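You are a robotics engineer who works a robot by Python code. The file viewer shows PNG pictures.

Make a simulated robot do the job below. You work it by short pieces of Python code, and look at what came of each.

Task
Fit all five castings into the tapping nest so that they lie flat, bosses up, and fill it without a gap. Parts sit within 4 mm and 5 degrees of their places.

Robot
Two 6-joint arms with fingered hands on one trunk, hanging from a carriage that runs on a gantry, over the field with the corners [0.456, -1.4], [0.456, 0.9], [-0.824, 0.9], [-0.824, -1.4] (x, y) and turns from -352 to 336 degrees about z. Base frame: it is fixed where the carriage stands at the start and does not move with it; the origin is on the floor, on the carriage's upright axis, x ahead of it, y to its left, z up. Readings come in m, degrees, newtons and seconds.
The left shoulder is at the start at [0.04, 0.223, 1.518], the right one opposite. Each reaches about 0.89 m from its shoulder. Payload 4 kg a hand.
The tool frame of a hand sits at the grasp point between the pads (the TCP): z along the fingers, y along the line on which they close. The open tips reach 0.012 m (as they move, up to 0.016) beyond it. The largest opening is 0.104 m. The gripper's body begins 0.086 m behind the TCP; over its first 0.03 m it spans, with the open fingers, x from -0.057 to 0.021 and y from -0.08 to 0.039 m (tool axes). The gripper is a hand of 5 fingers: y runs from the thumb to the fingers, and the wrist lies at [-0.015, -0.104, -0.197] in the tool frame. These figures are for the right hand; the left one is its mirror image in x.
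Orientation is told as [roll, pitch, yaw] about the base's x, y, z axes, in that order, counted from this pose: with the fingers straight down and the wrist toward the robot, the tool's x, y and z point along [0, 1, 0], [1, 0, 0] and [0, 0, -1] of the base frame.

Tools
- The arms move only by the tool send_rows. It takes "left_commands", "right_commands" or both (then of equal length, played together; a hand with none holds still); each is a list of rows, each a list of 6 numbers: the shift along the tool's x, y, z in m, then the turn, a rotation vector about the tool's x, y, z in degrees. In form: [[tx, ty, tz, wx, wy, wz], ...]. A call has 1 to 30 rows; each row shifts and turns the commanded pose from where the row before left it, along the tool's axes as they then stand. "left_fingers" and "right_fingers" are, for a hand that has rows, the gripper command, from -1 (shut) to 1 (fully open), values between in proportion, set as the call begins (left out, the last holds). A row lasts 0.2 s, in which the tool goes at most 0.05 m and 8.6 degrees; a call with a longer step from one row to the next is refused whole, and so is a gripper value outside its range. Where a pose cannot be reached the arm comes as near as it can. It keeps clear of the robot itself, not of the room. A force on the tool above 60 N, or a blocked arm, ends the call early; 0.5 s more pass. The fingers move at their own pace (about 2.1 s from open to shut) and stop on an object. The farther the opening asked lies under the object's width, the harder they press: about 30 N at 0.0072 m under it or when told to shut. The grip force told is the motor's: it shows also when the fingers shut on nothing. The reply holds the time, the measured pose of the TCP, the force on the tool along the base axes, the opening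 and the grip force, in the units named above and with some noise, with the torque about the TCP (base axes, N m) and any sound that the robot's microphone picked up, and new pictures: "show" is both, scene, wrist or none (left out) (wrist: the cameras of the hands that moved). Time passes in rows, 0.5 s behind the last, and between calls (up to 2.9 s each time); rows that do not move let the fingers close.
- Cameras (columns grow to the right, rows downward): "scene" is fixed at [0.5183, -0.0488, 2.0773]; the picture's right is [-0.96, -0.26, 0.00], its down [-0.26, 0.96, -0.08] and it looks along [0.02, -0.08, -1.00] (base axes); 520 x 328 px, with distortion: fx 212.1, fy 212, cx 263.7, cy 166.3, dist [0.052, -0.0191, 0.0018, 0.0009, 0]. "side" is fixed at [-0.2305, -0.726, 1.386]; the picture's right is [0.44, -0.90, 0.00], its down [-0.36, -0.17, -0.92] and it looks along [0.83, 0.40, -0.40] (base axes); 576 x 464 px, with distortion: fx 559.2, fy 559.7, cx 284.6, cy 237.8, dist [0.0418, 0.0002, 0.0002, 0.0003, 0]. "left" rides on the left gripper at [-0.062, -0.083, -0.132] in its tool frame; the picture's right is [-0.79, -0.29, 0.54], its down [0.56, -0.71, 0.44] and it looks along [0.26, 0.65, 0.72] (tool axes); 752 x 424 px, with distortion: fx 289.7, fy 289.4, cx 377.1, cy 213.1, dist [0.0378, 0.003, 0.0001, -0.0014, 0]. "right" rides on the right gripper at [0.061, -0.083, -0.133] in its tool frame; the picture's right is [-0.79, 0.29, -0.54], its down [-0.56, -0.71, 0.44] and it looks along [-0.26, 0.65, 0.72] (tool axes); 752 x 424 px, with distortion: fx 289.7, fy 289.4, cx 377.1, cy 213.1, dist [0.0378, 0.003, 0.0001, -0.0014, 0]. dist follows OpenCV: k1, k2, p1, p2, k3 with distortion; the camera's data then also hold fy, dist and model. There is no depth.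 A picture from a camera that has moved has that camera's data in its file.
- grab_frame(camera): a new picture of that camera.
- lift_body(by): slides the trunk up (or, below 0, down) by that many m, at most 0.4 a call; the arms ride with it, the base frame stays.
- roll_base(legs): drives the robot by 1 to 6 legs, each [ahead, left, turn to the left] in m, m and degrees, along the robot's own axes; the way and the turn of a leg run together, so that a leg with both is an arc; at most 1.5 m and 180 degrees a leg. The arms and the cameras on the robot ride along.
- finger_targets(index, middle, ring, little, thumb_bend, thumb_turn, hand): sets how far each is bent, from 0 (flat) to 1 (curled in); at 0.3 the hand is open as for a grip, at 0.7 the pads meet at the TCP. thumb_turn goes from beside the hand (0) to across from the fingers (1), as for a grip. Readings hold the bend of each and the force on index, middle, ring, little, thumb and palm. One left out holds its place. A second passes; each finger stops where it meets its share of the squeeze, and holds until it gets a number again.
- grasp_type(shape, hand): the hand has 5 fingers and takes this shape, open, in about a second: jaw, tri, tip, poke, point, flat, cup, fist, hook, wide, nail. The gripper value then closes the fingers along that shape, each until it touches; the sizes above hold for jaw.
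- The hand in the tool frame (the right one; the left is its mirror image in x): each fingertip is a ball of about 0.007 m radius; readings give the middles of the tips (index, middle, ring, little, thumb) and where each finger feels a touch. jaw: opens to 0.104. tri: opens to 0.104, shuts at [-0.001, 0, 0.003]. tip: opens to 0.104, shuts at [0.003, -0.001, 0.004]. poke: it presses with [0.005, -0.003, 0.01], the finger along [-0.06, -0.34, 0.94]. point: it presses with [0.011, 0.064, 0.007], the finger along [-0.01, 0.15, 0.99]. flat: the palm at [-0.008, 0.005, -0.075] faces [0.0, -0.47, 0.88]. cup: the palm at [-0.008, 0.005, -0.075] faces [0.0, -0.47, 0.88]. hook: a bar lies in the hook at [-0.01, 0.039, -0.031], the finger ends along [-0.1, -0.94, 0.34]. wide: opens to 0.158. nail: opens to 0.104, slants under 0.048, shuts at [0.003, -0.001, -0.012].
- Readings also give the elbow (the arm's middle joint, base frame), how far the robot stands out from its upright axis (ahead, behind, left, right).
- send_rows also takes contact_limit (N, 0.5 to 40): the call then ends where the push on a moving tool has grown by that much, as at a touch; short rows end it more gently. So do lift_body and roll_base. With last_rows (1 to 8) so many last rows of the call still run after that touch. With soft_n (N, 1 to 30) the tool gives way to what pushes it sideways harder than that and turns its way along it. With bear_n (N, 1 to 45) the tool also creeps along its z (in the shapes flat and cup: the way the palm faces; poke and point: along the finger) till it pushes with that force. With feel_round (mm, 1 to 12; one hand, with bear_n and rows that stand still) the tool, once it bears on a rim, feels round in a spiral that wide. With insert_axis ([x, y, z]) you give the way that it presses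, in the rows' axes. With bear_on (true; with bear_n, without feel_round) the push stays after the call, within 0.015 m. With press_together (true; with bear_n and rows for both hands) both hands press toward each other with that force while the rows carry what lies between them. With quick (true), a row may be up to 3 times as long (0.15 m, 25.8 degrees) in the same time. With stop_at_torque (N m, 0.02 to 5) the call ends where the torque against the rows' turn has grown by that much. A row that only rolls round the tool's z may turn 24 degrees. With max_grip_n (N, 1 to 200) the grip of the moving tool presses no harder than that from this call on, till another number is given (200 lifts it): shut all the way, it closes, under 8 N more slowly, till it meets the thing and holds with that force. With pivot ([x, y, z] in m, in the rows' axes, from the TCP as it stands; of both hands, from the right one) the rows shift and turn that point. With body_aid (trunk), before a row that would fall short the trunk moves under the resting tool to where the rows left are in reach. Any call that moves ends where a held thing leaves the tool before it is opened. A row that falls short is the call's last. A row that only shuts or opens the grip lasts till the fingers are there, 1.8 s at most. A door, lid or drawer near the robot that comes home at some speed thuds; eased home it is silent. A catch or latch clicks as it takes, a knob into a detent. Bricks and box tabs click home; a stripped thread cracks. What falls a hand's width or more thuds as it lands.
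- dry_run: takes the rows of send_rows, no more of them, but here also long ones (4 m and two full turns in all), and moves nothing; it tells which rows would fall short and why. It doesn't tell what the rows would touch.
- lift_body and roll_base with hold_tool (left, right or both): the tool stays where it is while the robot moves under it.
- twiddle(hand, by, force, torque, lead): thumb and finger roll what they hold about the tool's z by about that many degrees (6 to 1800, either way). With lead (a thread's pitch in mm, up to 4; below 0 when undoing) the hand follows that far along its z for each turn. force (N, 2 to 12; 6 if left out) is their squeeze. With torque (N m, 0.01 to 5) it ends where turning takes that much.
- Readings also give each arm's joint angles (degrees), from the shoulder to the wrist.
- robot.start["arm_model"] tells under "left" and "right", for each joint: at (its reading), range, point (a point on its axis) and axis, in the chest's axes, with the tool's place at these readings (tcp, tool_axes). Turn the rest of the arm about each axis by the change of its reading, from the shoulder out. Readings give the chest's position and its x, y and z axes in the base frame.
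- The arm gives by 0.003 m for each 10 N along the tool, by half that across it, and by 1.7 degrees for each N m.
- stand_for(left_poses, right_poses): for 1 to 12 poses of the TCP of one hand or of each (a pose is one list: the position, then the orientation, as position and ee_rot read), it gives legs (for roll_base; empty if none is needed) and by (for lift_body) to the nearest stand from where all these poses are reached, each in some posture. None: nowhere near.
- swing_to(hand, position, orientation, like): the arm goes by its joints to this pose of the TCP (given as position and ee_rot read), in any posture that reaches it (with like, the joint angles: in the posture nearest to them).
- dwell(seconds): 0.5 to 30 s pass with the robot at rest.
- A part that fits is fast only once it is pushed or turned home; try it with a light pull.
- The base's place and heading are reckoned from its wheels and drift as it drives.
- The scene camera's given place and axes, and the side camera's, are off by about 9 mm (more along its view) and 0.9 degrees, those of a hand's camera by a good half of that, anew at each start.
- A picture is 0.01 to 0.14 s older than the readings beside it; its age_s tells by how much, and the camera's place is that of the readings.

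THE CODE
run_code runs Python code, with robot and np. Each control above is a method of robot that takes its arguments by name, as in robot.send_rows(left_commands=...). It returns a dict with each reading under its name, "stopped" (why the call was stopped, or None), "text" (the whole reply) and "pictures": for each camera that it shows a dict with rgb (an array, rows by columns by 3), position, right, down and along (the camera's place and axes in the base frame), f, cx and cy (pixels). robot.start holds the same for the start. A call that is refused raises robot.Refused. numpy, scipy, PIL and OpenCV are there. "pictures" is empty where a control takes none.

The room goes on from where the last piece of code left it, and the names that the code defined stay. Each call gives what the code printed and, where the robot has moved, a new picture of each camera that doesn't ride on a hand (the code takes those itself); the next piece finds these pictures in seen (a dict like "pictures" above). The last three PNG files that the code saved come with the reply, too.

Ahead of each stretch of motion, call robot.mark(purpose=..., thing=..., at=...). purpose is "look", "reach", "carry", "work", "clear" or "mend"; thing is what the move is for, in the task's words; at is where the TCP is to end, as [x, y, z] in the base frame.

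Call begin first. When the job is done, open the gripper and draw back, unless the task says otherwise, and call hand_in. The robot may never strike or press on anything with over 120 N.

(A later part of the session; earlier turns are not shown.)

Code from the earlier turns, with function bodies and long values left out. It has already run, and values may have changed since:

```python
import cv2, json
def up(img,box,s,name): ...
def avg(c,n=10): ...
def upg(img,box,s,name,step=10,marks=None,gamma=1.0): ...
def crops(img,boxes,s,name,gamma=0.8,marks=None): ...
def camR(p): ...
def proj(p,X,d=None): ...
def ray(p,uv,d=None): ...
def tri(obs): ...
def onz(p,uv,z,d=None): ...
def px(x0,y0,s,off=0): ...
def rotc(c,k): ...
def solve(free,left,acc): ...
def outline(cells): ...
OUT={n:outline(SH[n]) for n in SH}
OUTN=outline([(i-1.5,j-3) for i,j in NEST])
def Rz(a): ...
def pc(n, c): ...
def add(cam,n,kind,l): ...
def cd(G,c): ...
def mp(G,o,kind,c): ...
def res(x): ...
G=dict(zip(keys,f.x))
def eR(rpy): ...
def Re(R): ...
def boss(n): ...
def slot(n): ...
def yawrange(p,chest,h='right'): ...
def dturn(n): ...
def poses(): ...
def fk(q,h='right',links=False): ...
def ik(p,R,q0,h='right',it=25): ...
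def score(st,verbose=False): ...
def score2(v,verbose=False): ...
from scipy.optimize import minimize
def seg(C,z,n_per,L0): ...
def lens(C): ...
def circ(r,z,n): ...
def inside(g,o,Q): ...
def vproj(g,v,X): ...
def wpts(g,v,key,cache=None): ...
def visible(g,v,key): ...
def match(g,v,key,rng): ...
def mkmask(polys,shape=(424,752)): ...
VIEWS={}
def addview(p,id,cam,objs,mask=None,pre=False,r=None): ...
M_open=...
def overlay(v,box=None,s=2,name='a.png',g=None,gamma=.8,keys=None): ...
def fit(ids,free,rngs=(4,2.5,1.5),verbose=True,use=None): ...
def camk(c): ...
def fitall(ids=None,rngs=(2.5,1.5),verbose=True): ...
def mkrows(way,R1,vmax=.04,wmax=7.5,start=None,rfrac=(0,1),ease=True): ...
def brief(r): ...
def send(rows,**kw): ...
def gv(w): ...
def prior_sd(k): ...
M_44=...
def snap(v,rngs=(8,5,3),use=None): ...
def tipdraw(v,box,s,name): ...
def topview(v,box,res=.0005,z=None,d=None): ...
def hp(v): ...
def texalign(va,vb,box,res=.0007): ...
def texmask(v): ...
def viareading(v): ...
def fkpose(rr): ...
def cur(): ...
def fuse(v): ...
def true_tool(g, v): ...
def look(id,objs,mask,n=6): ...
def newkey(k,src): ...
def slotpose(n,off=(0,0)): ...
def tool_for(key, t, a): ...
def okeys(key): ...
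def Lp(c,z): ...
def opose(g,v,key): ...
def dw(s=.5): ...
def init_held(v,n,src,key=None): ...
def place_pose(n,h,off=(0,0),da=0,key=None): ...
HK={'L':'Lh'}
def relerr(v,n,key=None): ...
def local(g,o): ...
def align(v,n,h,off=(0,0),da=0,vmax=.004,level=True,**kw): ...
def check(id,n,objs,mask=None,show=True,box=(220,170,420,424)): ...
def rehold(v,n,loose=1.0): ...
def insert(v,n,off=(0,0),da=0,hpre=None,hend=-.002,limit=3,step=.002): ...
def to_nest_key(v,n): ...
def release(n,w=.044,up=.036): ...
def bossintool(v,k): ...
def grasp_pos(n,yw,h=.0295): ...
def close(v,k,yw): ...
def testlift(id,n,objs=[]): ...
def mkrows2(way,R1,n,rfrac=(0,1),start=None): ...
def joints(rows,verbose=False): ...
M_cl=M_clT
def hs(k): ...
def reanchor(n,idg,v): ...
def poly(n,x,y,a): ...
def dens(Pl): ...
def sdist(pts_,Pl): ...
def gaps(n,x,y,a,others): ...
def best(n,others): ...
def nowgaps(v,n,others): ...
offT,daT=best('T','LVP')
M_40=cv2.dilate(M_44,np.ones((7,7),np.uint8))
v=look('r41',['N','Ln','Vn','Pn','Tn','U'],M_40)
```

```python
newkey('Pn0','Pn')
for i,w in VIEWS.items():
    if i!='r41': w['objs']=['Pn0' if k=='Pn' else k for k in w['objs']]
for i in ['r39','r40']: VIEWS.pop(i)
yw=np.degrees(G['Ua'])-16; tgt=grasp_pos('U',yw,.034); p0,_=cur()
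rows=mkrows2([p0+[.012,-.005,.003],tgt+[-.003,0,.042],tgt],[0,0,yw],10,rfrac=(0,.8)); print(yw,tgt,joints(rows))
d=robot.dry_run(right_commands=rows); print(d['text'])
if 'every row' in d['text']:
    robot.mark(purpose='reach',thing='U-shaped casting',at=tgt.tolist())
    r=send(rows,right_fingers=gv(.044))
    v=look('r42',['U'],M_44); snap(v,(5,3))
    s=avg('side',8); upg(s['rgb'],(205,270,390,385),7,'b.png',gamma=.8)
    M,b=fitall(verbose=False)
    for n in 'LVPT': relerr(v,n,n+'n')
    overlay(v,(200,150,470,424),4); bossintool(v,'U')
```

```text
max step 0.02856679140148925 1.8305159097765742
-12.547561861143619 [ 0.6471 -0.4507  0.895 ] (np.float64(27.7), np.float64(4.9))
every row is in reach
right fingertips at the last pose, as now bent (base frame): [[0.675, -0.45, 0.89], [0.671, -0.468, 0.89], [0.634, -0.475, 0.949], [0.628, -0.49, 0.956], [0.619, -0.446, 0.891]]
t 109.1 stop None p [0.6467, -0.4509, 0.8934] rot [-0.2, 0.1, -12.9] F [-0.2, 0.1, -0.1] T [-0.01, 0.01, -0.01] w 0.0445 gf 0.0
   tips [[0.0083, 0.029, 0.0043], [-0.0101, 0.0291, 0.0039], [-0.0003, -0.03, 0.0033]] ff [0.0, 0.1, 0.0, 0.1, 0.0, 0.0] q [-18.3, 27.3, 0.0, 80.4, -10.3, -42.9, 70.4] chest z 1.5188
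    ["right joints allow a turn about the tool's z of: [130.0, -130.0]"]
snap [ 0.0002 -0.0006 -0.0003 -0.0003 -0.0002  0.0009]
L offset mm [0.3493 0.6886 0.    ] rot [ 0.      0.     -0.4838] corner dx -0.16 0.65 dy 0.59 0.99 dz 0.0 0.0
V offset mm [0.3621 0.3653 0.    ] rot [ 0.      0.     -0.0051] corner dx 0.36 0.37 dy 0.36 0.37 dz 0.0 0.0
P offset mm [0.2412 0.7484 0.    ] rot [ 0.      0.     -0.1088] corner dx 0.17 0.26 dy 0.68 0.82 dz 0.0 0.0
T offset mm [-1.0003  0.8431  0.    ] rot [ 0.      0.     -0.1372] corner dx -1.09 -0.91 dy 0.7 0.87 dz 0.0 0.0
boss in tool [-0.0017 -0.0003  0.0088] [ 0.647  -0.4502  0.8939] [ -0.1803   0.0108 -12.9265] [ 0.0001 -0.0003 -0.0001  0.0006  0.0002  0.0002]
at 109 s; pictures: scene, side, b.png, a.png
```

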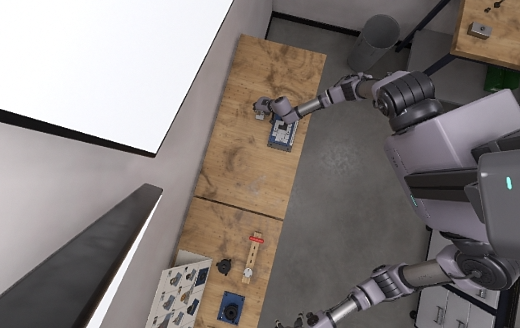

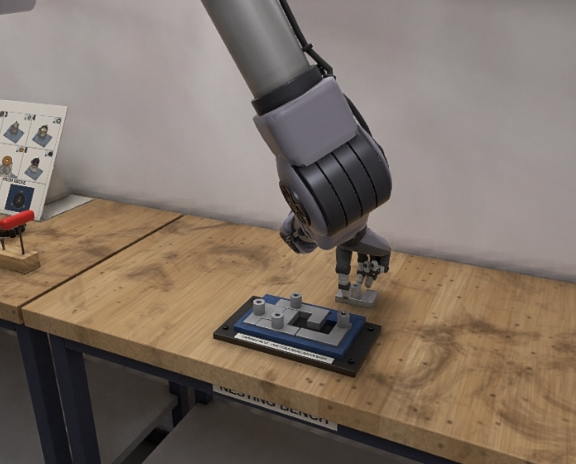

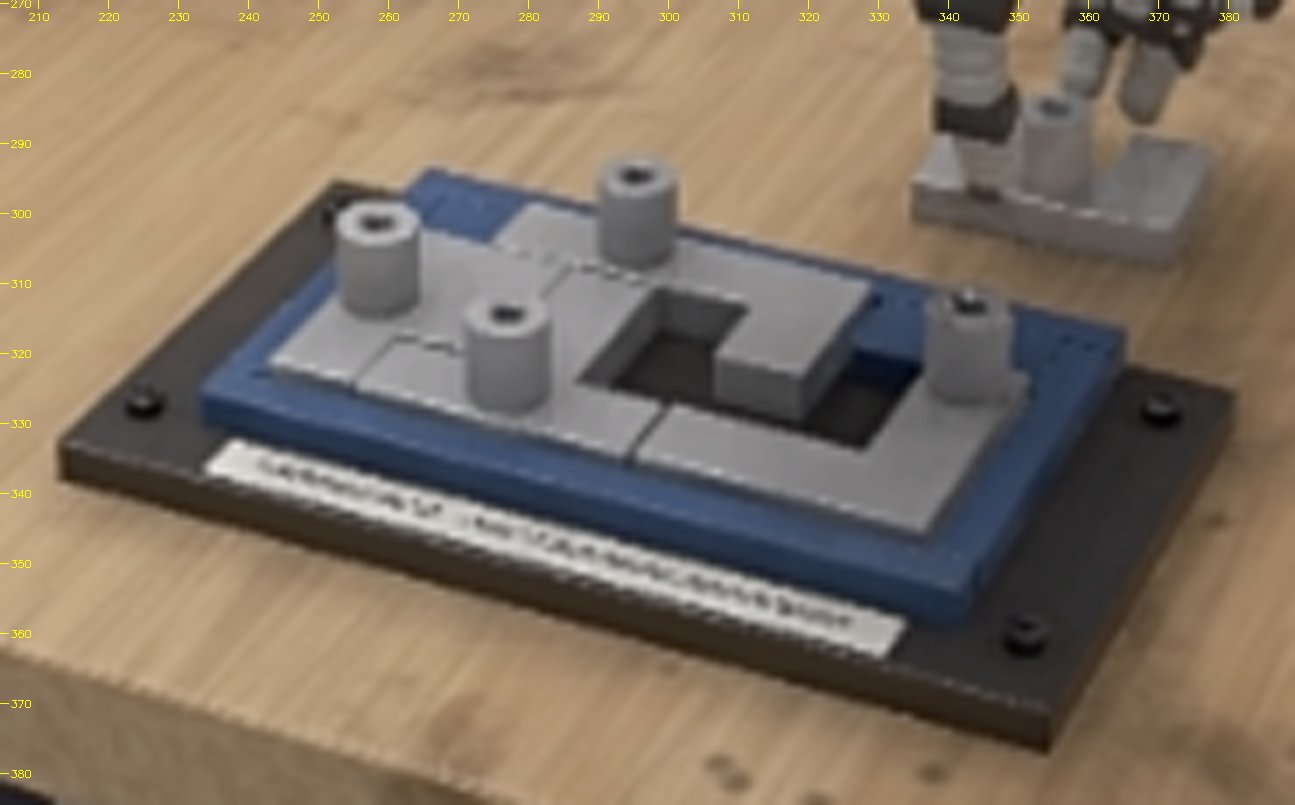

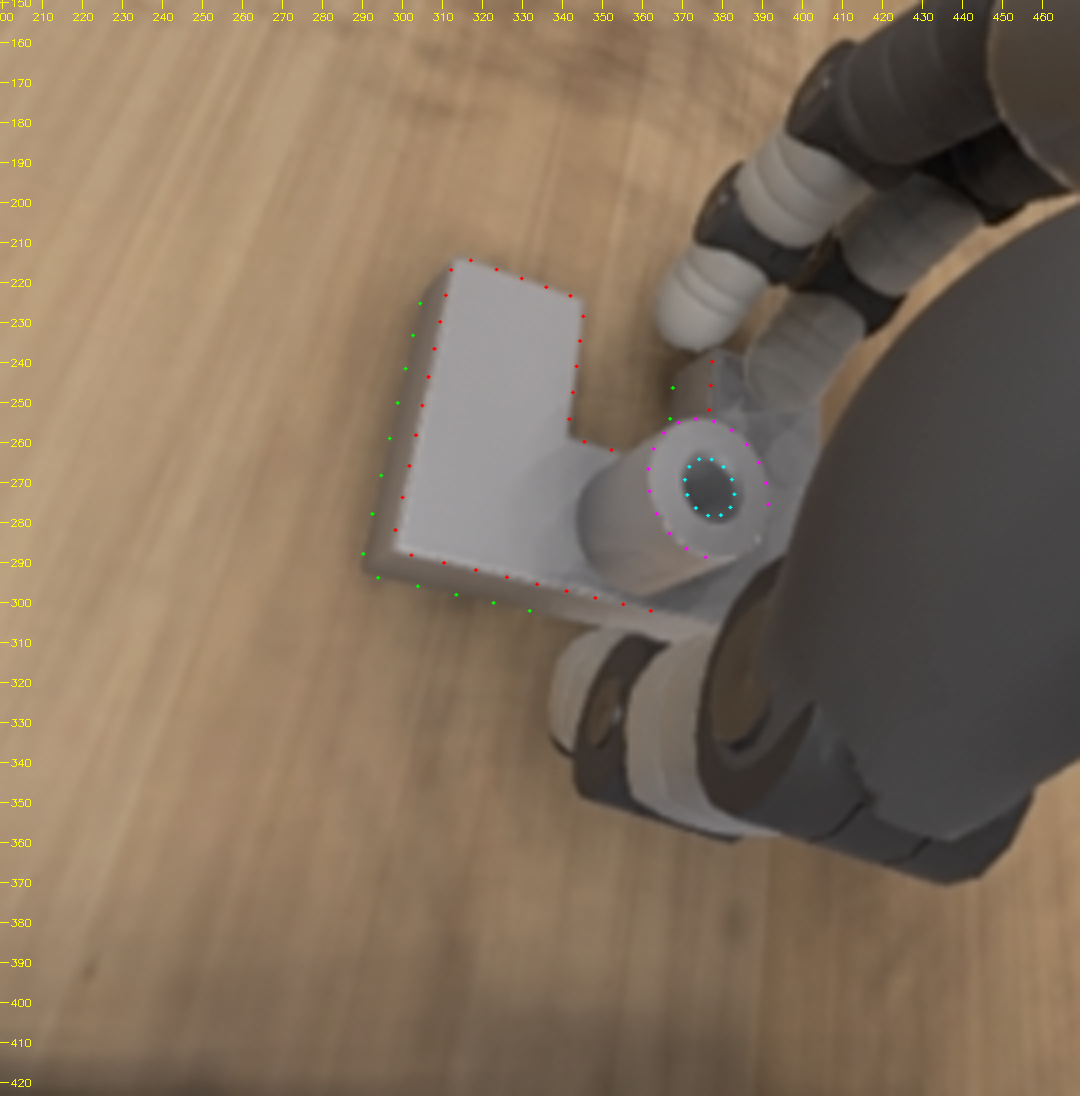

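```python
addview(s,'s7','side',['N','Ln','Vn','Pn','Tn'],mkmask([[(330,180),(395,180),(395,310),(330,305)]],(464,576)))
r=close(v,'U',yw)
v=look('r43',['Ug'],M_cl); newkey('Ug','U')
for i in range(6): G['r43_%d'%i]=G['r42_%d'%i]
fit(['r43'],okeys('Ug'),(6,4,2,1.5)); init_held(v,'U','Ug'); HK['U']='Uh'
ff=r['right_finger forces']
if min(ff[0],ff[1])>5 and ff[4]>11:
    v=testlift('r44','U')
overlay(v,(250,170,440,360),4)
```

```text
[[-0.0005  0.      0.0057 -0.0114  0.1803 -0.3789]]
t 111.7 stop None p [0.6456, -0.453, 0.8886] rot [-0.2, 0.0, -12.5] F [0.1, -0.1, -0.1] T [0.0, 0.0, 0.01] w 0.0145 gf 16.0
   tips [[0.0068, 0.0118, 0.0034], [-0.0101, 0.0101, 0.003], [-0.0004, -0.0142, 0.0017]] ff [6.7, 6.3, 0.1, 0.1, 12.0, 0.0] q [-18.1, 27.1, 0.0, 79.1, -10.7, -41.5, 70.2] chest z 1.5188
    ["right joints allow a turn about the tool's z of: [130.0, -130.0]", 'right_mean force: [0.04, 0.0, -0.04]', 'right_touch: [[0.0038, 0.0085, 0.0027], [-0.0062, 0.007, 0.005], -, -, [-0.0006, -0.0078, 0.0018]]']
rms r43:Ug:58:0.44
Ugx 647.05±0.14 | Ugy -452.24±0.11 | Uga 4.35±0.32
held [-0.      0.0004  0.0038] [ 0.0467  0.2014 16.8209]
t 112.9 stop None p [0.6457, -0.4512, 0.896] rot [-0.2, 0.0, -12.5] F [-0.7, 0.4, -0.8] T [0.01, 0.0, 0.0] w 0.0114 gf 20.0
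   tips [[0.0068, 0.013, 0.0035], [-0.01, 0.0098, 0.0034], [-0.0002, -0.0141, 0.002]] ff [9.5, 9.7, 0.0, 0.0, 16.9, 0.0] q [-18.8, 27.7, 0.0, 81.1, -9.9, -42.9, 70.1] chest z 1.5188
    ["right joints allow a turn about the tool's z of: [140.0, -130.0]", 'right_touch: [[0.0045, 0.0091, 0.0036], [-0.0066, 0.0065, 0.0036], -, -, [-0.0008, -0.0084, 0.0027]]']
{'x': np.float64(-0.12), 'y': np.float64(0.99), 'z': np.float64(4.27), 'a': np.float64(17.77), 'rx': np.float64(1.18), 'ry': np.float64(0.72)}
at 113 s; pictures: scene, side, a.png
```

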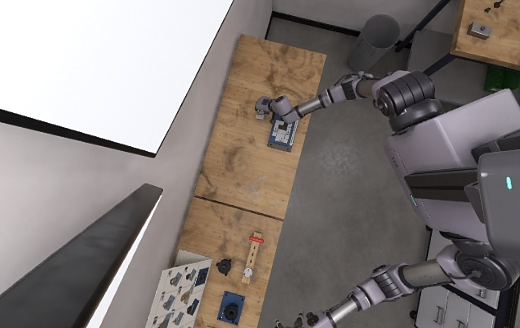

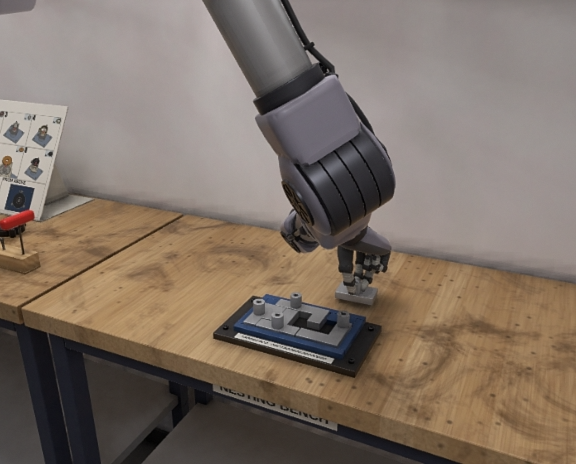

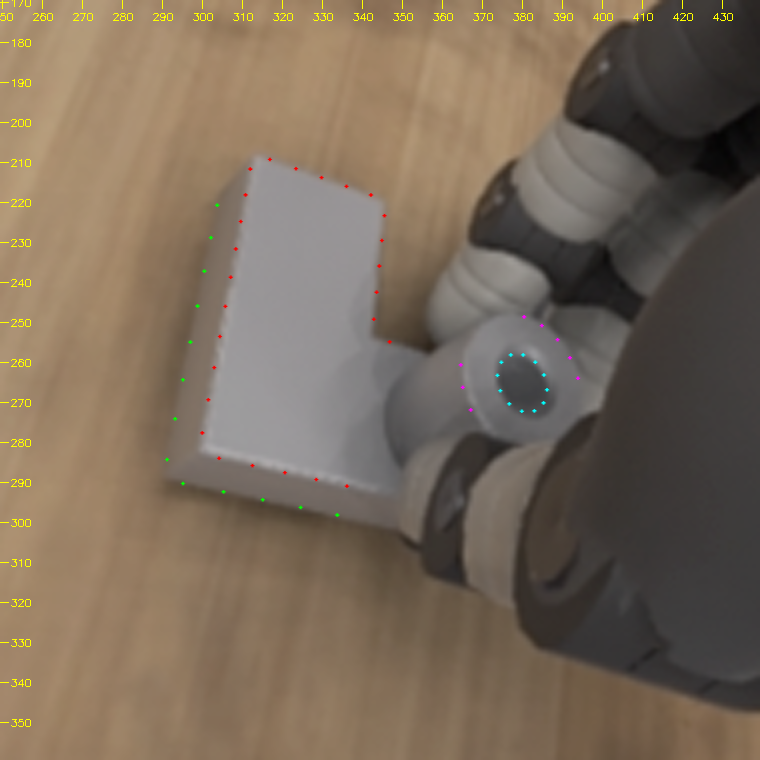

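```python
k0=HK['U']; dw(1.0); v=look('r45',[HK['U']],M_cl); k1=rehold(v,'U',3); hs(k1)
steady=abs(G[k1+'a']-G[k0+'a'])<np.radians(1.5) and abs(G[k1+'z']-G[k0+'z'])<.0006; print('steady',steady)
reanchor('U','r43',v)
offU,daU=best('U','LVPT')
tp,tR=place_pose('U',.017,offU,daU,key=HK['U']); e=Re(tR); print(tp,e)
p0,_=cur(); zc=.948
rows=mkrows2([[p0[0],p0[1],zc],[tp[0],tp[1],zc],tp],e,15,rfrac=(.15,.78)); print(joints(rows)); d=robot.dry_run(right_commands=rows); print(d['text'])
if steady and 'every row' in d['text']:
    robot.mark(purpose='carry',thing='U-shaped casting',at=tp.tolist())
    r=send(rows)
    v=look('r46',['N','Ln','Vn','Pn','Tn',HK['U']],M_cl); snap(v,(4,3),use=['N','Ln','Vn','Pn','Tn']); k=rehold(v,'U',1)
    M,b=fitall(verbose=False); hs(k); relerr(v,'U')
    for n in 'LVPT': relerr(v,n,n+'n')
    offU,daU=best('U','LVPT'); nowgaps(v,'U','LVPT')
    overlay(v,(130,130,450,400),4)
```

```text
t 113.9 p [0.6458, -0.4512, 0.8961] Fm [0.17, 0.18, -1.1] T [-0.03, 0.0, 0.01] w 0.0114 gf 19.7 ff [9.8, 10.1, 0.0, 0.1, 17.6, 0.0] 
   tips [[0.0068, 0.013, 0.0035], [-0.01, 0.0098, 0.0034], [-0.0002, -0.0141, 0.002]] touch [[0.0038, 0.01, 0.0028], [-0.0064, 0.0071, 0.0041], None, None, [-0.0007, -0.0092, 0.0016]] [0.66, 0.68, 1.0, 1.0, 0.64, 1.0]
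{'x': -0.05, 'y': 1.06, 'z': 4.12, 'a': 17.67, 'rx': 1.52, 'ry': 0.59}
steady True
{'x': -0.02, 'y': 0.4, 'z': 3.88, 'a': 16.84, 'rx': 0.04, 'ry': 0.27}
{'x': -0.03, 'y': 1.03, 'z': 4.08, 'a': 17.59, 'rx': 1.58, 'ry': 0.54}
best [ 0.0753  0.7641 -0.0051] {'wall': np.float64(0.8565963427139724), 'L': np.float64(0.8374144015527935), 'V': np.float64(0.7728569506944689), 'P': np.float64(24.98184433384096), 'T': np.float64(1.0044893455262789)}
[ 0.4988 -0.4229  0.9183] [ -0.5395  -1.5759 -17.5067]
max step 0.018418712450849715 0.6029962563921013
(np.float64(28.2), np.float64(3.7))
every row is in reach
right fingertips at the last pose, as now bent (base frame): [[0.514, -0.421, 0.914], [0.506, -0.437, 0.914], [0.486, -0.448, 0.984], [0.478, -0.462, 0.988], [0.486, -0.42, 0.915]]
t 117.2 stop None p [0.4995, -0.4248, 0.9177] rot [-0.3, -1.4, -17.2] F [0.2, 0.1, -1.5] T [-0.01, 0.02, 0.03] w 0.0111 gf 20.0
   tips [[0.0068, 0.013, 0.0035], [-0.01, 0.0098, 0.0034], [-0.0002, -0.0141, 0.002]] ff [10.4, 9.9, 0.1, 0.0, 17.2, 0.0] q [-37.1, 14.7, 0.0, 101.8, -30.2, -51.0, 82.1] chest z 1.5188
    ["right joints allow a turn about the tool's z of: [110.0, -210.0]", 'right_touch: [[0.004, 0.0083, 0.0037], [-0.0051, 0.0072, 0.0037], -, -, [-0.0013, -0.0089, 0.0023]]']
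snap [-0.0001  0.0004 -0.0001  0.001   0.0015 -0.002 ]
{'x': 0.03, 'y': 0.84, 'z': 3.96, 'a': 17.63, 'rx': 1.73, 'ry': 0.69}
U offset mm [-0.3662 -0.0605 17.0449] rot [0.3312 0.2514 0.4499] corner dx -0.65 -0.08 dy -0.16 0.22 dz 16.68 17.31
L offset mm [0.3406 0.6934 0.    ] rot [ 0.      0.     -0.4734] corner dx -0.16 0.64 dy 0.59 0.99 dz 0.0 0.0
V offset mm [0.3524 0.3766 0.    ] rot [0.     0.     0.0063] corner dx 0.35 0.35 dy 0.37 0.38 dz 0.0 0.0
P offset mm [0.2788 0.6071 0.    ] rot [ 0.     0.    -0.108] corner dx 0.21 0.3 dy 0.54 0.67 dz 0.0 0.0
T offset mm [-0.8031  0.739   0.    ] rot [0.     0.     0.0926] corner dx -0.86 -0.74 dy 0.72 0.84 dz 0.0 0.0
best [0.0604 0.7748 0.0063] {'wall': np.float64(0.8877874101087392), 'L': np.float64(0.894743880398634), 'V': np.float64(0.8195484139463893), 'P': np.float64(24.87169715205045), 'T': np.float64(1.093915023891285)}
gaps now {'wall': 1.04, 'L': 0.16, 'V': 0.3, 'P': 25.43, 'T': 1.24}
at 117 s; pictures: scene, side, a.png
```

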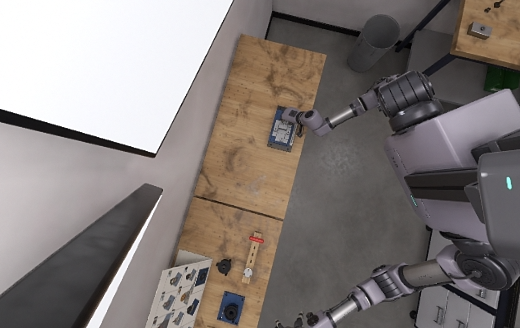

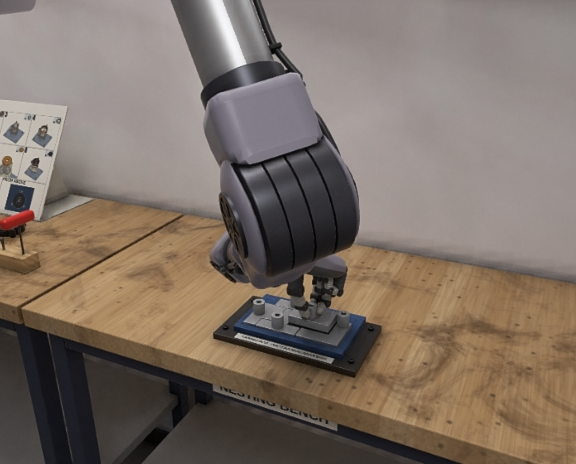

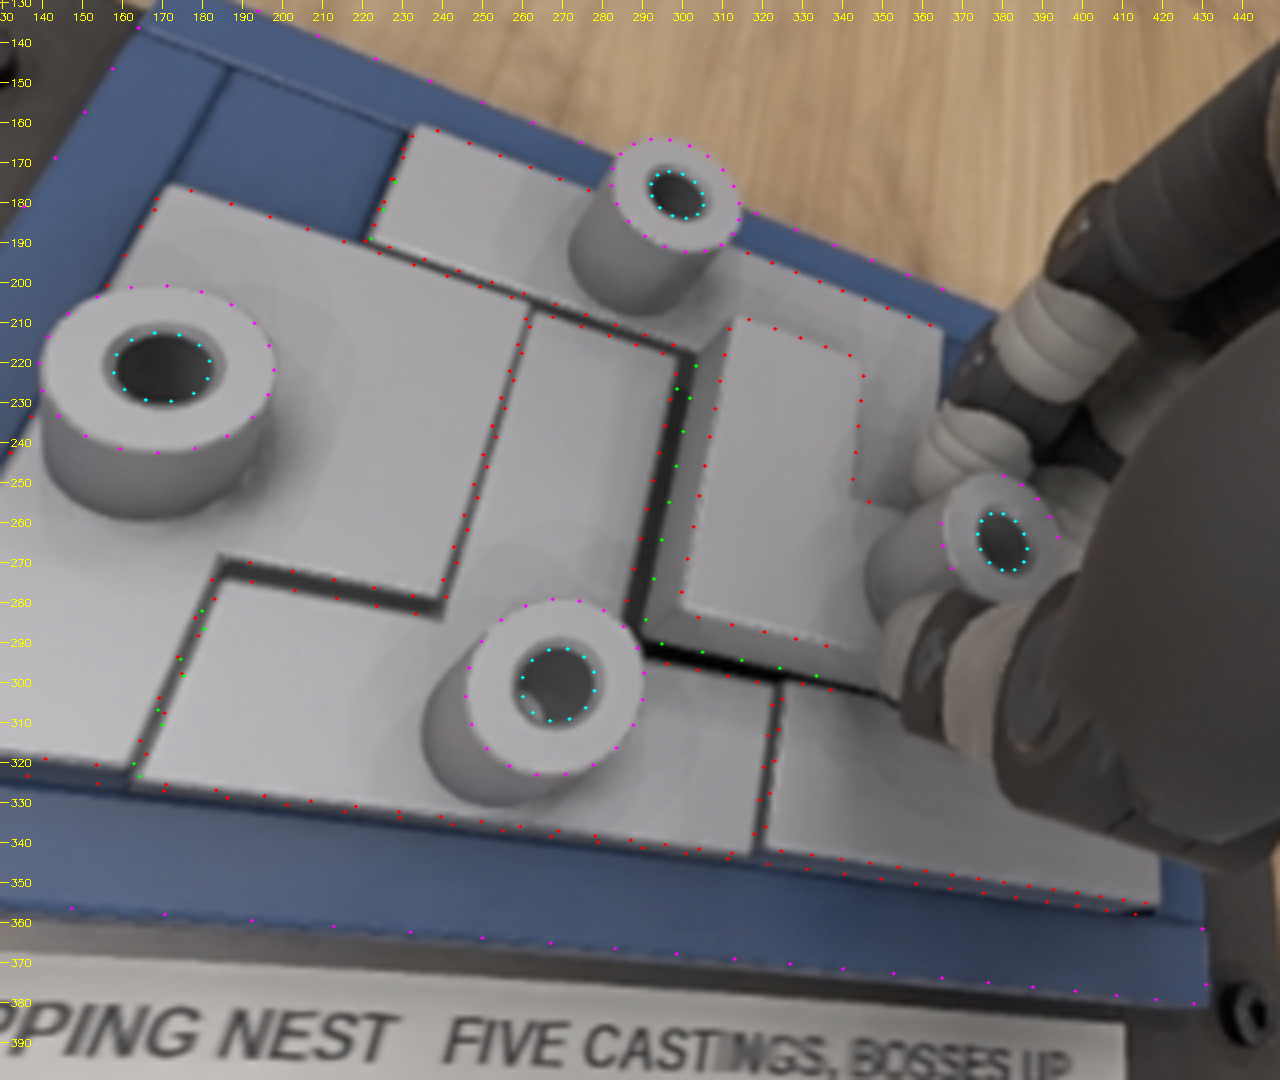

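```python
r=align(v,'U',.0137,off=offU,da=daU,vmax=.003,contact_limit=3)
v=check('r47','U',['N','Ln','Vn','Pn','Tn'],box=(230,150,440,370)); nowgaps(v,'U','LVPT')
```

```text
move mm [ 0.3035  1.0038 -3.3499] deg [-0.2401 -0.3396 -0.4364]
t 118.1 stop None p [0.5004, -0.422, 0.9143] rot [-0.5, -1.9, -17.8] F [-0.4, 0.3, -1.3] T [0.0, 0.0, -0.01] w 0.0111 gf 19.8
   tips [[0.0068, 0.013, 0.0035], [-0.01, 0.0098, 0.0034], [-0.0002, -0.0141, 0.002]] ff [10.3, 9.9, 0.0, 0.1, 17.3, 0.0] q [-36.4, 14.0, 0.0, 100.6, -31.6, -50.7, 83.0] chest z 1.5188
    ["right joints allow a turn about the tool's z of: [110.0, -210.0]", 'right_touch: [[0.0046, 0.0087, 0.0028], [-0.0063, 0.0067, 0.0038], -, -, [-0.0004, -0.0088, 0.0023]]']
snap [ 0.0002  0.0006 -0.0005  0.0006 -0.0006 -0.0021]
rms r47:N:107:0.72 r47:Ln:65:0.31 r47:Vn:23:0.26 r47:Pn:83:0.50 r47:Tn:94:0.54 r47:Uh32:59:0.70
Uh32x -0.03±0.13 | Uh32y 0.90±0.20 | Uh32z 4.02±0.22 | Uh32a 17.80±0.43 | Uh32rx 1.57±0.20 | Uh32ry 0.57±0.20
U offset mm [ 0.5458  1.4796 13.2134] rot [-0.0741 -0.3193  0.0188] corner dx 0.53 0.56 dy 1.48 1.49 dz 13.1 13.46
gaps now {'wall': 0.39, 'L': 0.41, 'V': 1.3, 'P': 24.16, 'T': 0.39}
at 118 s; pictures: scene, side, a.png
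```

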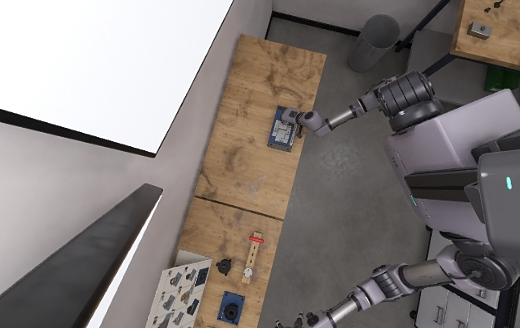

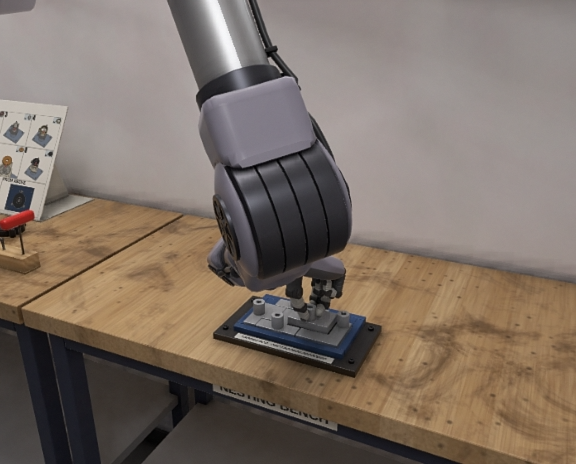

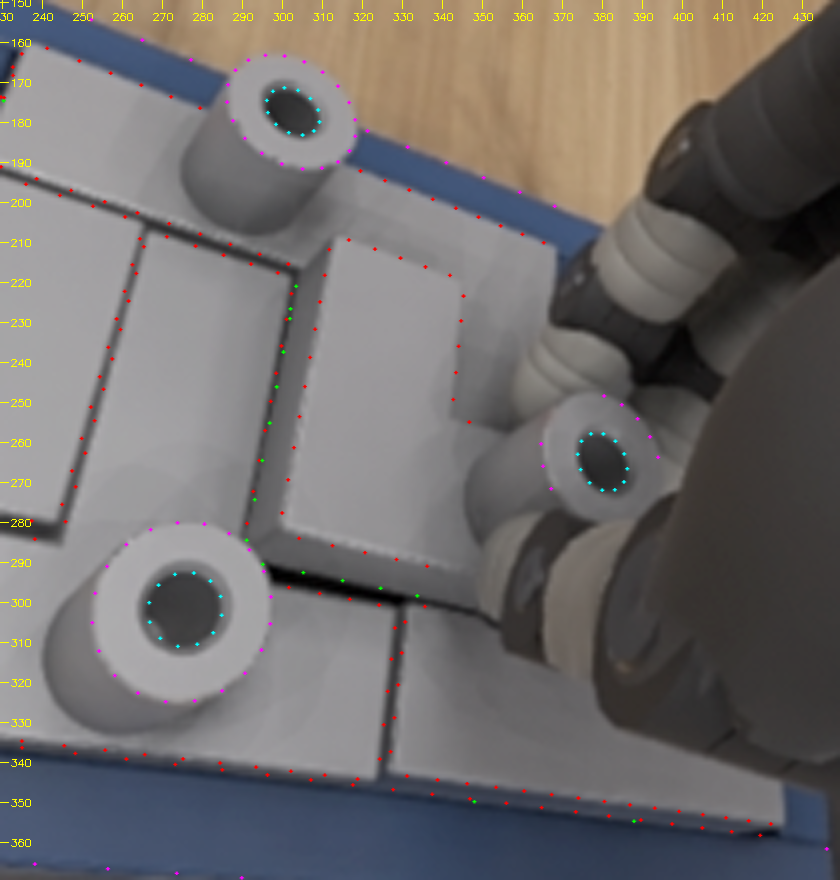

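```python
r=insert(v,'U',off=(offU[0]+.00015,offU[1]+.0002),da=daU,hpre=.013,step=.0018)
v=check('r48','U',['N','Ln','Vn','Pn','Tn'],box=(230,130,440,370)); nowgaps(v,'U','LVPT')
```

```text
move mm [-0.1796 -0.5407 -0.2072] deg [-0.0187  0.2287 -0.0115]
t 120.9 stop stopped in row 10 (right hand): the force on the tool changed by as much as was asked; the commanded pose now lies on the row's line, as far along as the tool got p [0.5004, -0.424, 0.9003] rot [-0.6, -1.9, -17.8] F [0.0, -0.6, 0.8] T [-0.04, -0.01, 0.01] w 0.0114 gf 20.1
   tips [[0.0076, 0.0114, 0.0031], [-0.01, 0.009, 0.0033], [-0.0002, -0.0141, 0.002]] ff [12.0, 11.1, 0.0, 0.0, 18.7, 0.1] q [-35.4, 13.4, 0.0, 97.3, -32.9, -48.7, 84.1] chest z 1.5188
    ["right joints allow a turn about the tool's z of: [110.0, -220.0]", "stopped in row 10 (right hand): the force on the tool changed by as much as was asked; the commanded pose now lies on the row's line, as far along as the tool got", 'right_touch: [[0.0046, 0.0092, 0.0037], [-0.0071, 0.0065, 0.0061], -, -, [-0.0008, -0.0088, 0.0015]]']
snap [ 0.0003 -0.0002 -0.0005 -0.0008 -0.0029 -0.003 ]
rms r48:N:95:0.74 r48:Ln:75:0.43 r48:Vn:15:0.10 r48:Pn:83:0.62 r48:Tn:94:0.49 r48:Uh33:47:0.40
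Uh33x -0.23±0.13 | Uh33y 0.43±0.21 | Uh33z 4.09±0.22 | Uh33a 17.93±0.41 | Uh33rx 1.54±0.20 | Uh33ry 0.53±0.20
U offset mm [ 0.2744  0.1256 -0.5114] rot [-0.1333 -0.2253  0.1726] corner dx 0.17 0.38 dy 0.09 0.23 dz -0.64 -0.29
gaps now {'wall': 0.57, 'L': 0.28, 'V': 0.82, 'P': 25.42, 'T': 1.71}
at 121 s; pictures: scene, side, a.png
```

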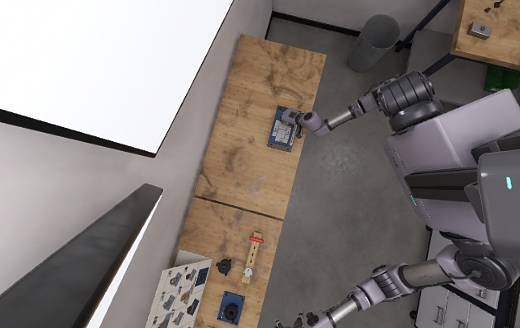

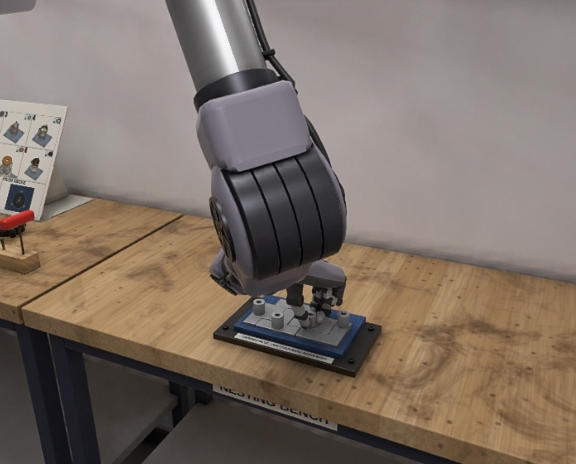

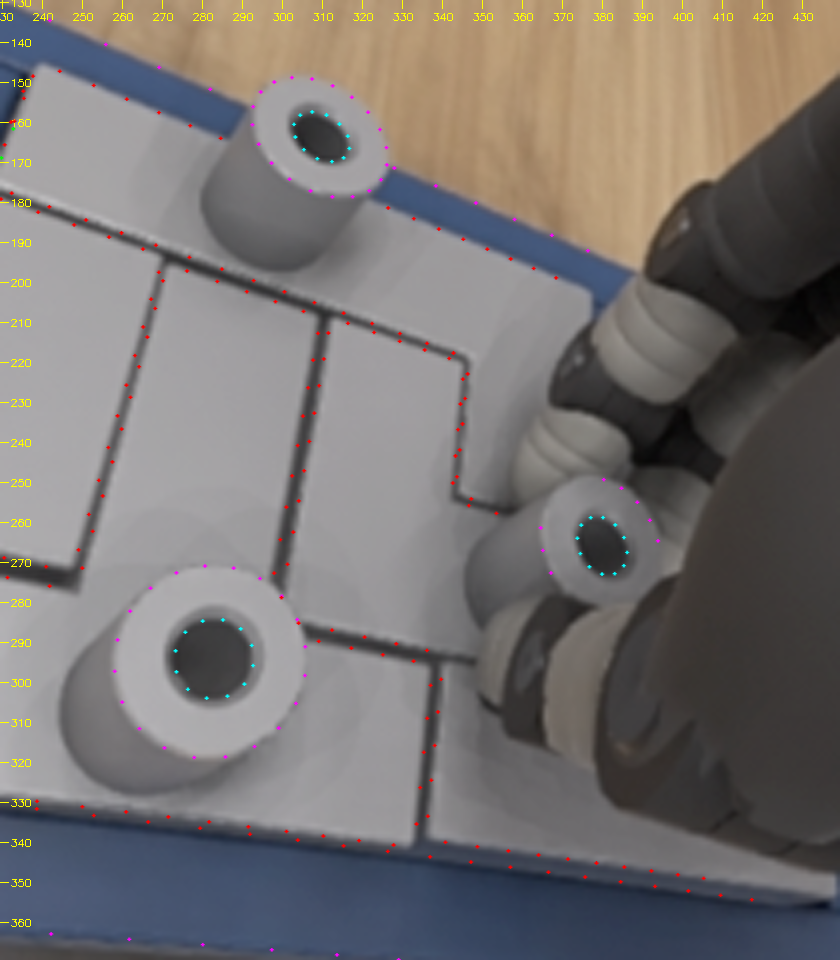

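```python
to_nest_key(v,'U')
r=release('U',w=.036,up=.04)
p0,_=cur(); tgt=np.array([.51,-.44,1.06])
rows=mkrows2([p0+[0,0,.03],tgt],[0,0,-17],8); print(joints(rows)); d=robot.dry_run(right_commands=rows); print(d['text'])
if 'every row' in d['text']:
    robot.mark(purpose='clear',thing='tapping nest',at=tgt.tolist())
    r=send(rows,right_fingers=1)
    keysF=[]
    for n in 'LVPTU': newkey(n+'nF',n+'n'); keysF.append(n+'nF')
    v=look('r49',['N']+keysF,M_open); snap(v,(4,3))
    s=avg('side',8); vs=addview(s,'s8','side',['N']+keysF)
    fit(['r49','s8'],camk('r49_')+sum([okeys(k) for k in keysF],[]),(2,1.5,1))
    for n in 'LVPTU': relerr(v,n,n+'nF')
    upg(s['rgb'],(205,270,390,385),7,'b.png',gamma=.8); upg(v['rgb'],(100,200,420,424),4,'a.png',gamma=.9)
    c=avg('scene',6); upg(c['rgb'],(150,20,400,328),3,'c.png',step=50)
```

```text
t 123.8 stop None p [0.5002, -0.4249, 0.9398] rot [-0.5, -1.9, -17.8] F [0.6, 0.3, -0.2] T [-0.01, -0.01, -0.01] w 0.0383 gf 0.0
   tips [[0.0078, 0.0245, 0.0031], [-0.0101, 0.0247, 0.0039], [-0.0015, -0.0266, 0.0036]] ff [0.0, 0.1, 0.1, 0.1, 0.0, 0.0] q [-38.5, 15.6, 0.0, 106.7, -29.1, -54.7, 81.4] chest z 1.5188
    ["right joints allow a turn about the tool's z of: [90.0, -200.0]"]
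max step 0.019989070300173446 0.2868480026423003
(np.float64(13.0), np.float64(5.0))
every row is in reach
right fingertips at the last pose, as now bent (base frame): [[0.537, -0.439, 1.056], [0.532, -0.456, 1.056], [0.497, -0.462, 1.116], [0.49, -0.477, 1.122], [0.485, -0.433, 1.057]]
t 125.9 stop None p [0.512, -0.4396, 1.0604] rot [-0.1, 0.3, -17.4] F [0.7, 0.0, 0.3] T [-0.01, -0.01, -0.03] w 0.0988 gf 0.1
   tips [[0.0109, 0.0578, 0.003], [-0.0098, 0.0588, 0.004], [-0.0003, -0.0607, 0.0009]] ff [0.1, 0.1, 0.0, 0.0, 0.1, 0.1] q [-51.6, 42.2, 0.0, 131.1, -12.5, -72.2, 94.3] chest z 1.5188
    ["right joints allow a turn about the tool's z of: [50.0, -10.0]"]
snap [ 0.0016 -0.0005  0.0004 -0.002  -0.0037 -0.0026]
rms r49:N:132:0.43 r49:LnF:86:0.28 r49:VnF:96:0.32 r49:PnF:91:0.59 r49:TnF:100:0.53 r49:UnF:99:0.44 s8:N:145:0.36 s8:LnF:70:0.39 s8:VnF:79:0.30 s8:PnF:67:0.41 s8:TnF:81:0.51 s8:UnF:76:0.52
LnFx 548.18±0.16 | LnFy -375.33±0.17 | LnFa -0.39±0.29 | VnFx 524.09±0.19 | VnFy -471.70±0.20 | VnFa 0.16±0.25 | PnFx 499.99±0.17 | PnFy -327.56±0.14 | PnFa -179.70±0.33 | TnFx 474.90±0.14 | TnFy -375.47±0.16 | TnFa -0.09±0.22 | UnFx 499.80±0.16 | UnFy -423.52±0.19 | UnFa 0.87±0.35
L offset mm [0.4057 0.6868 0.    ] rot [ 0.      0.     -0.4569] corner dx -0.07 0.69 dy 0.59 0.98 dz 0.0 0.0
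V offset mm [0.2107 0.364  0.    ] rot [0.     0.     0.0919] corner dx 0.11 0.23 dy 0.27 0.38 dz 0.0 0.0
P offset mm [0.2835 0.5023 0.    ] rot [0.     0.     0.2497] corner dx 0.23 0.44 dy 0.35 0.66 dz 0.0 0.0
T offset mm [-0.8612  0.6345  0.    ] rot [ 0.      0.     -0.1595] corner dx -0.96 -0.76 dy 0.47 0.67 dz 0.0 0.0
U offset mm [-0.0251  0.5642  0.    ] rot [0.     0.     0.8047] corner dx -0.53 0.48 dy 0.39 1.07 dz 0.0 0.0
at 126 s; pictures: scene, side, b.png, a.png, c.png
```

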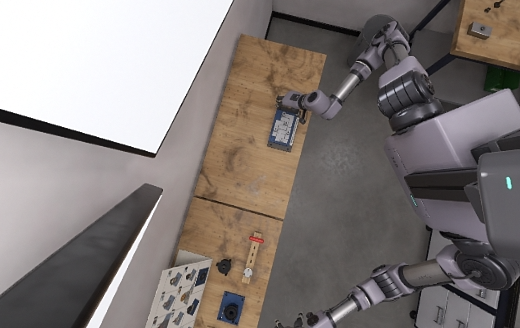

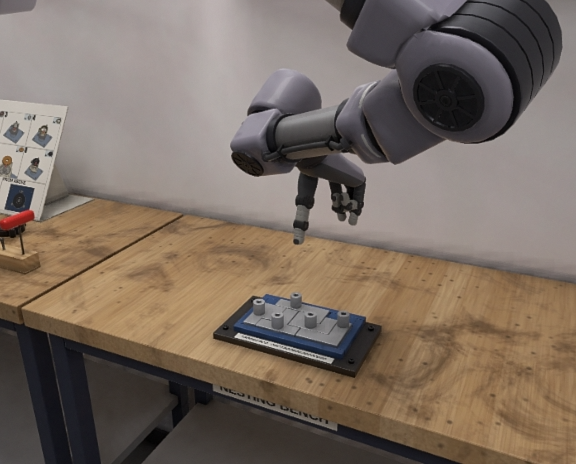

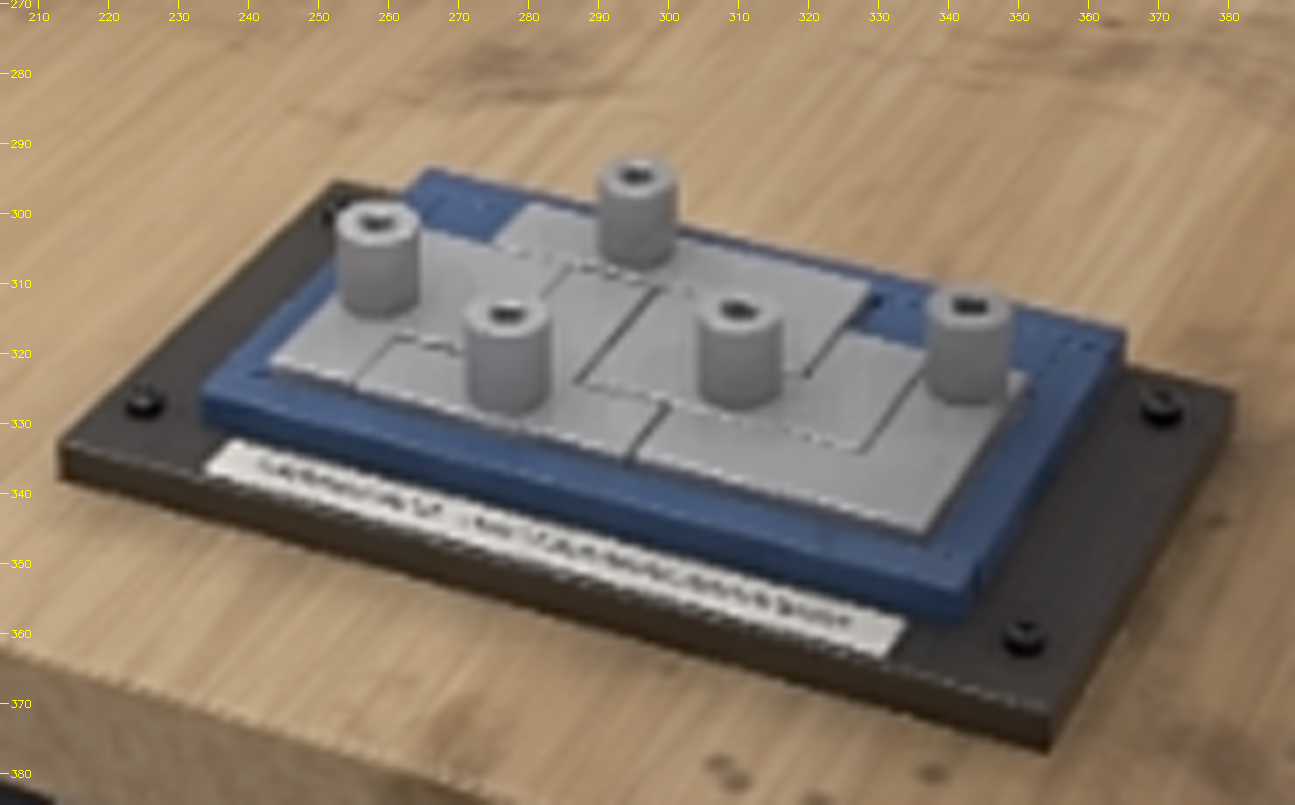

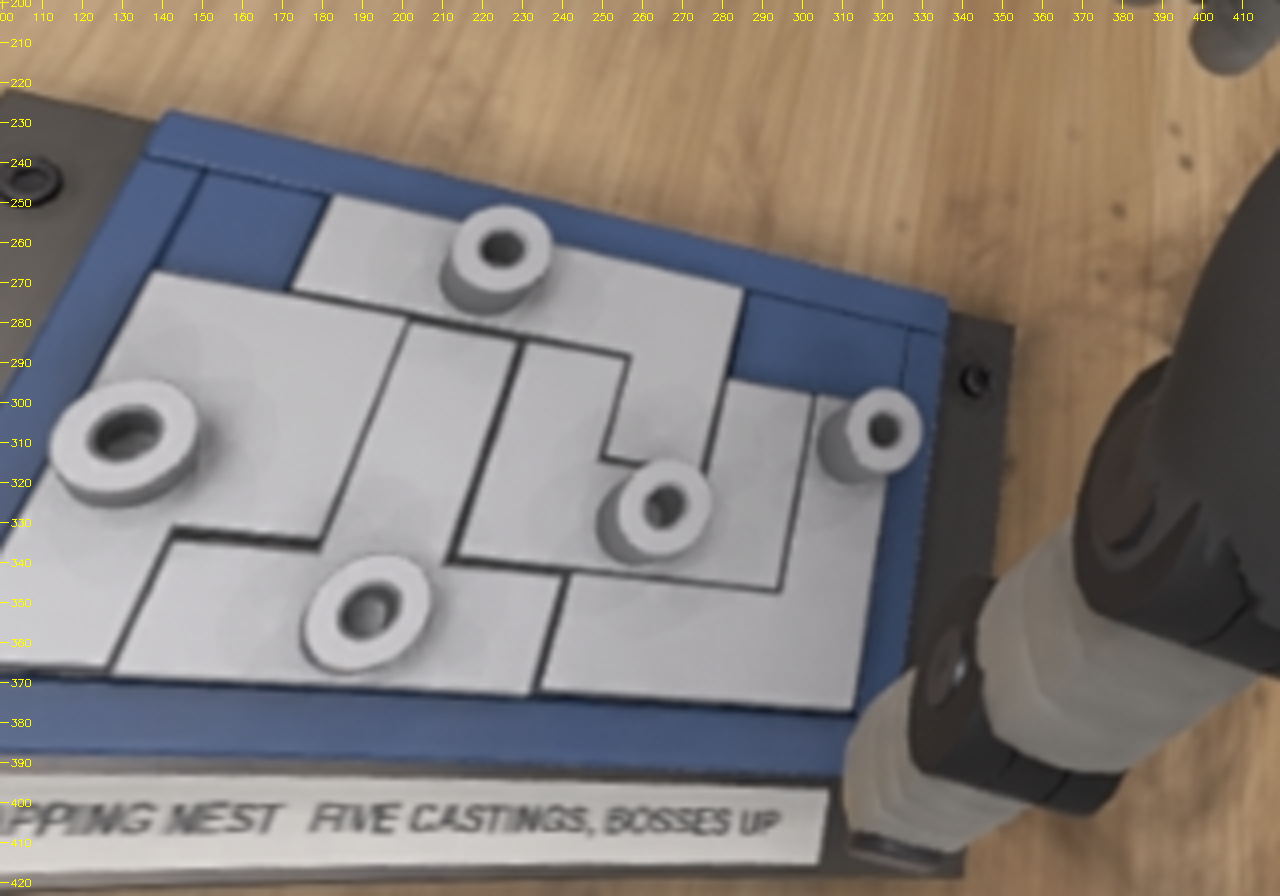

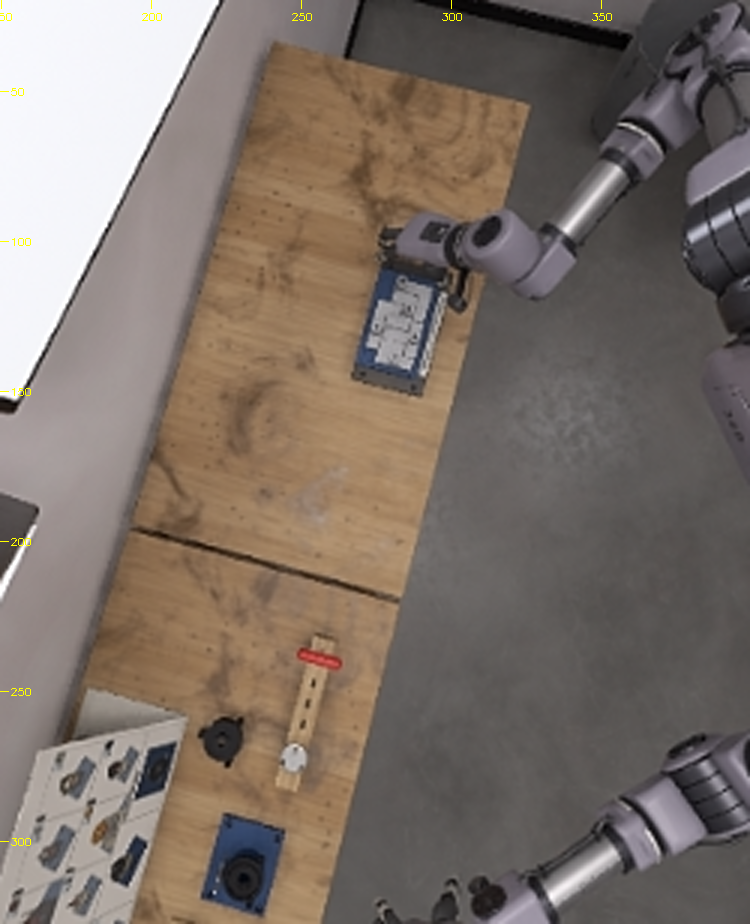

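Request:
hand_in()

```text
Handed in.
```

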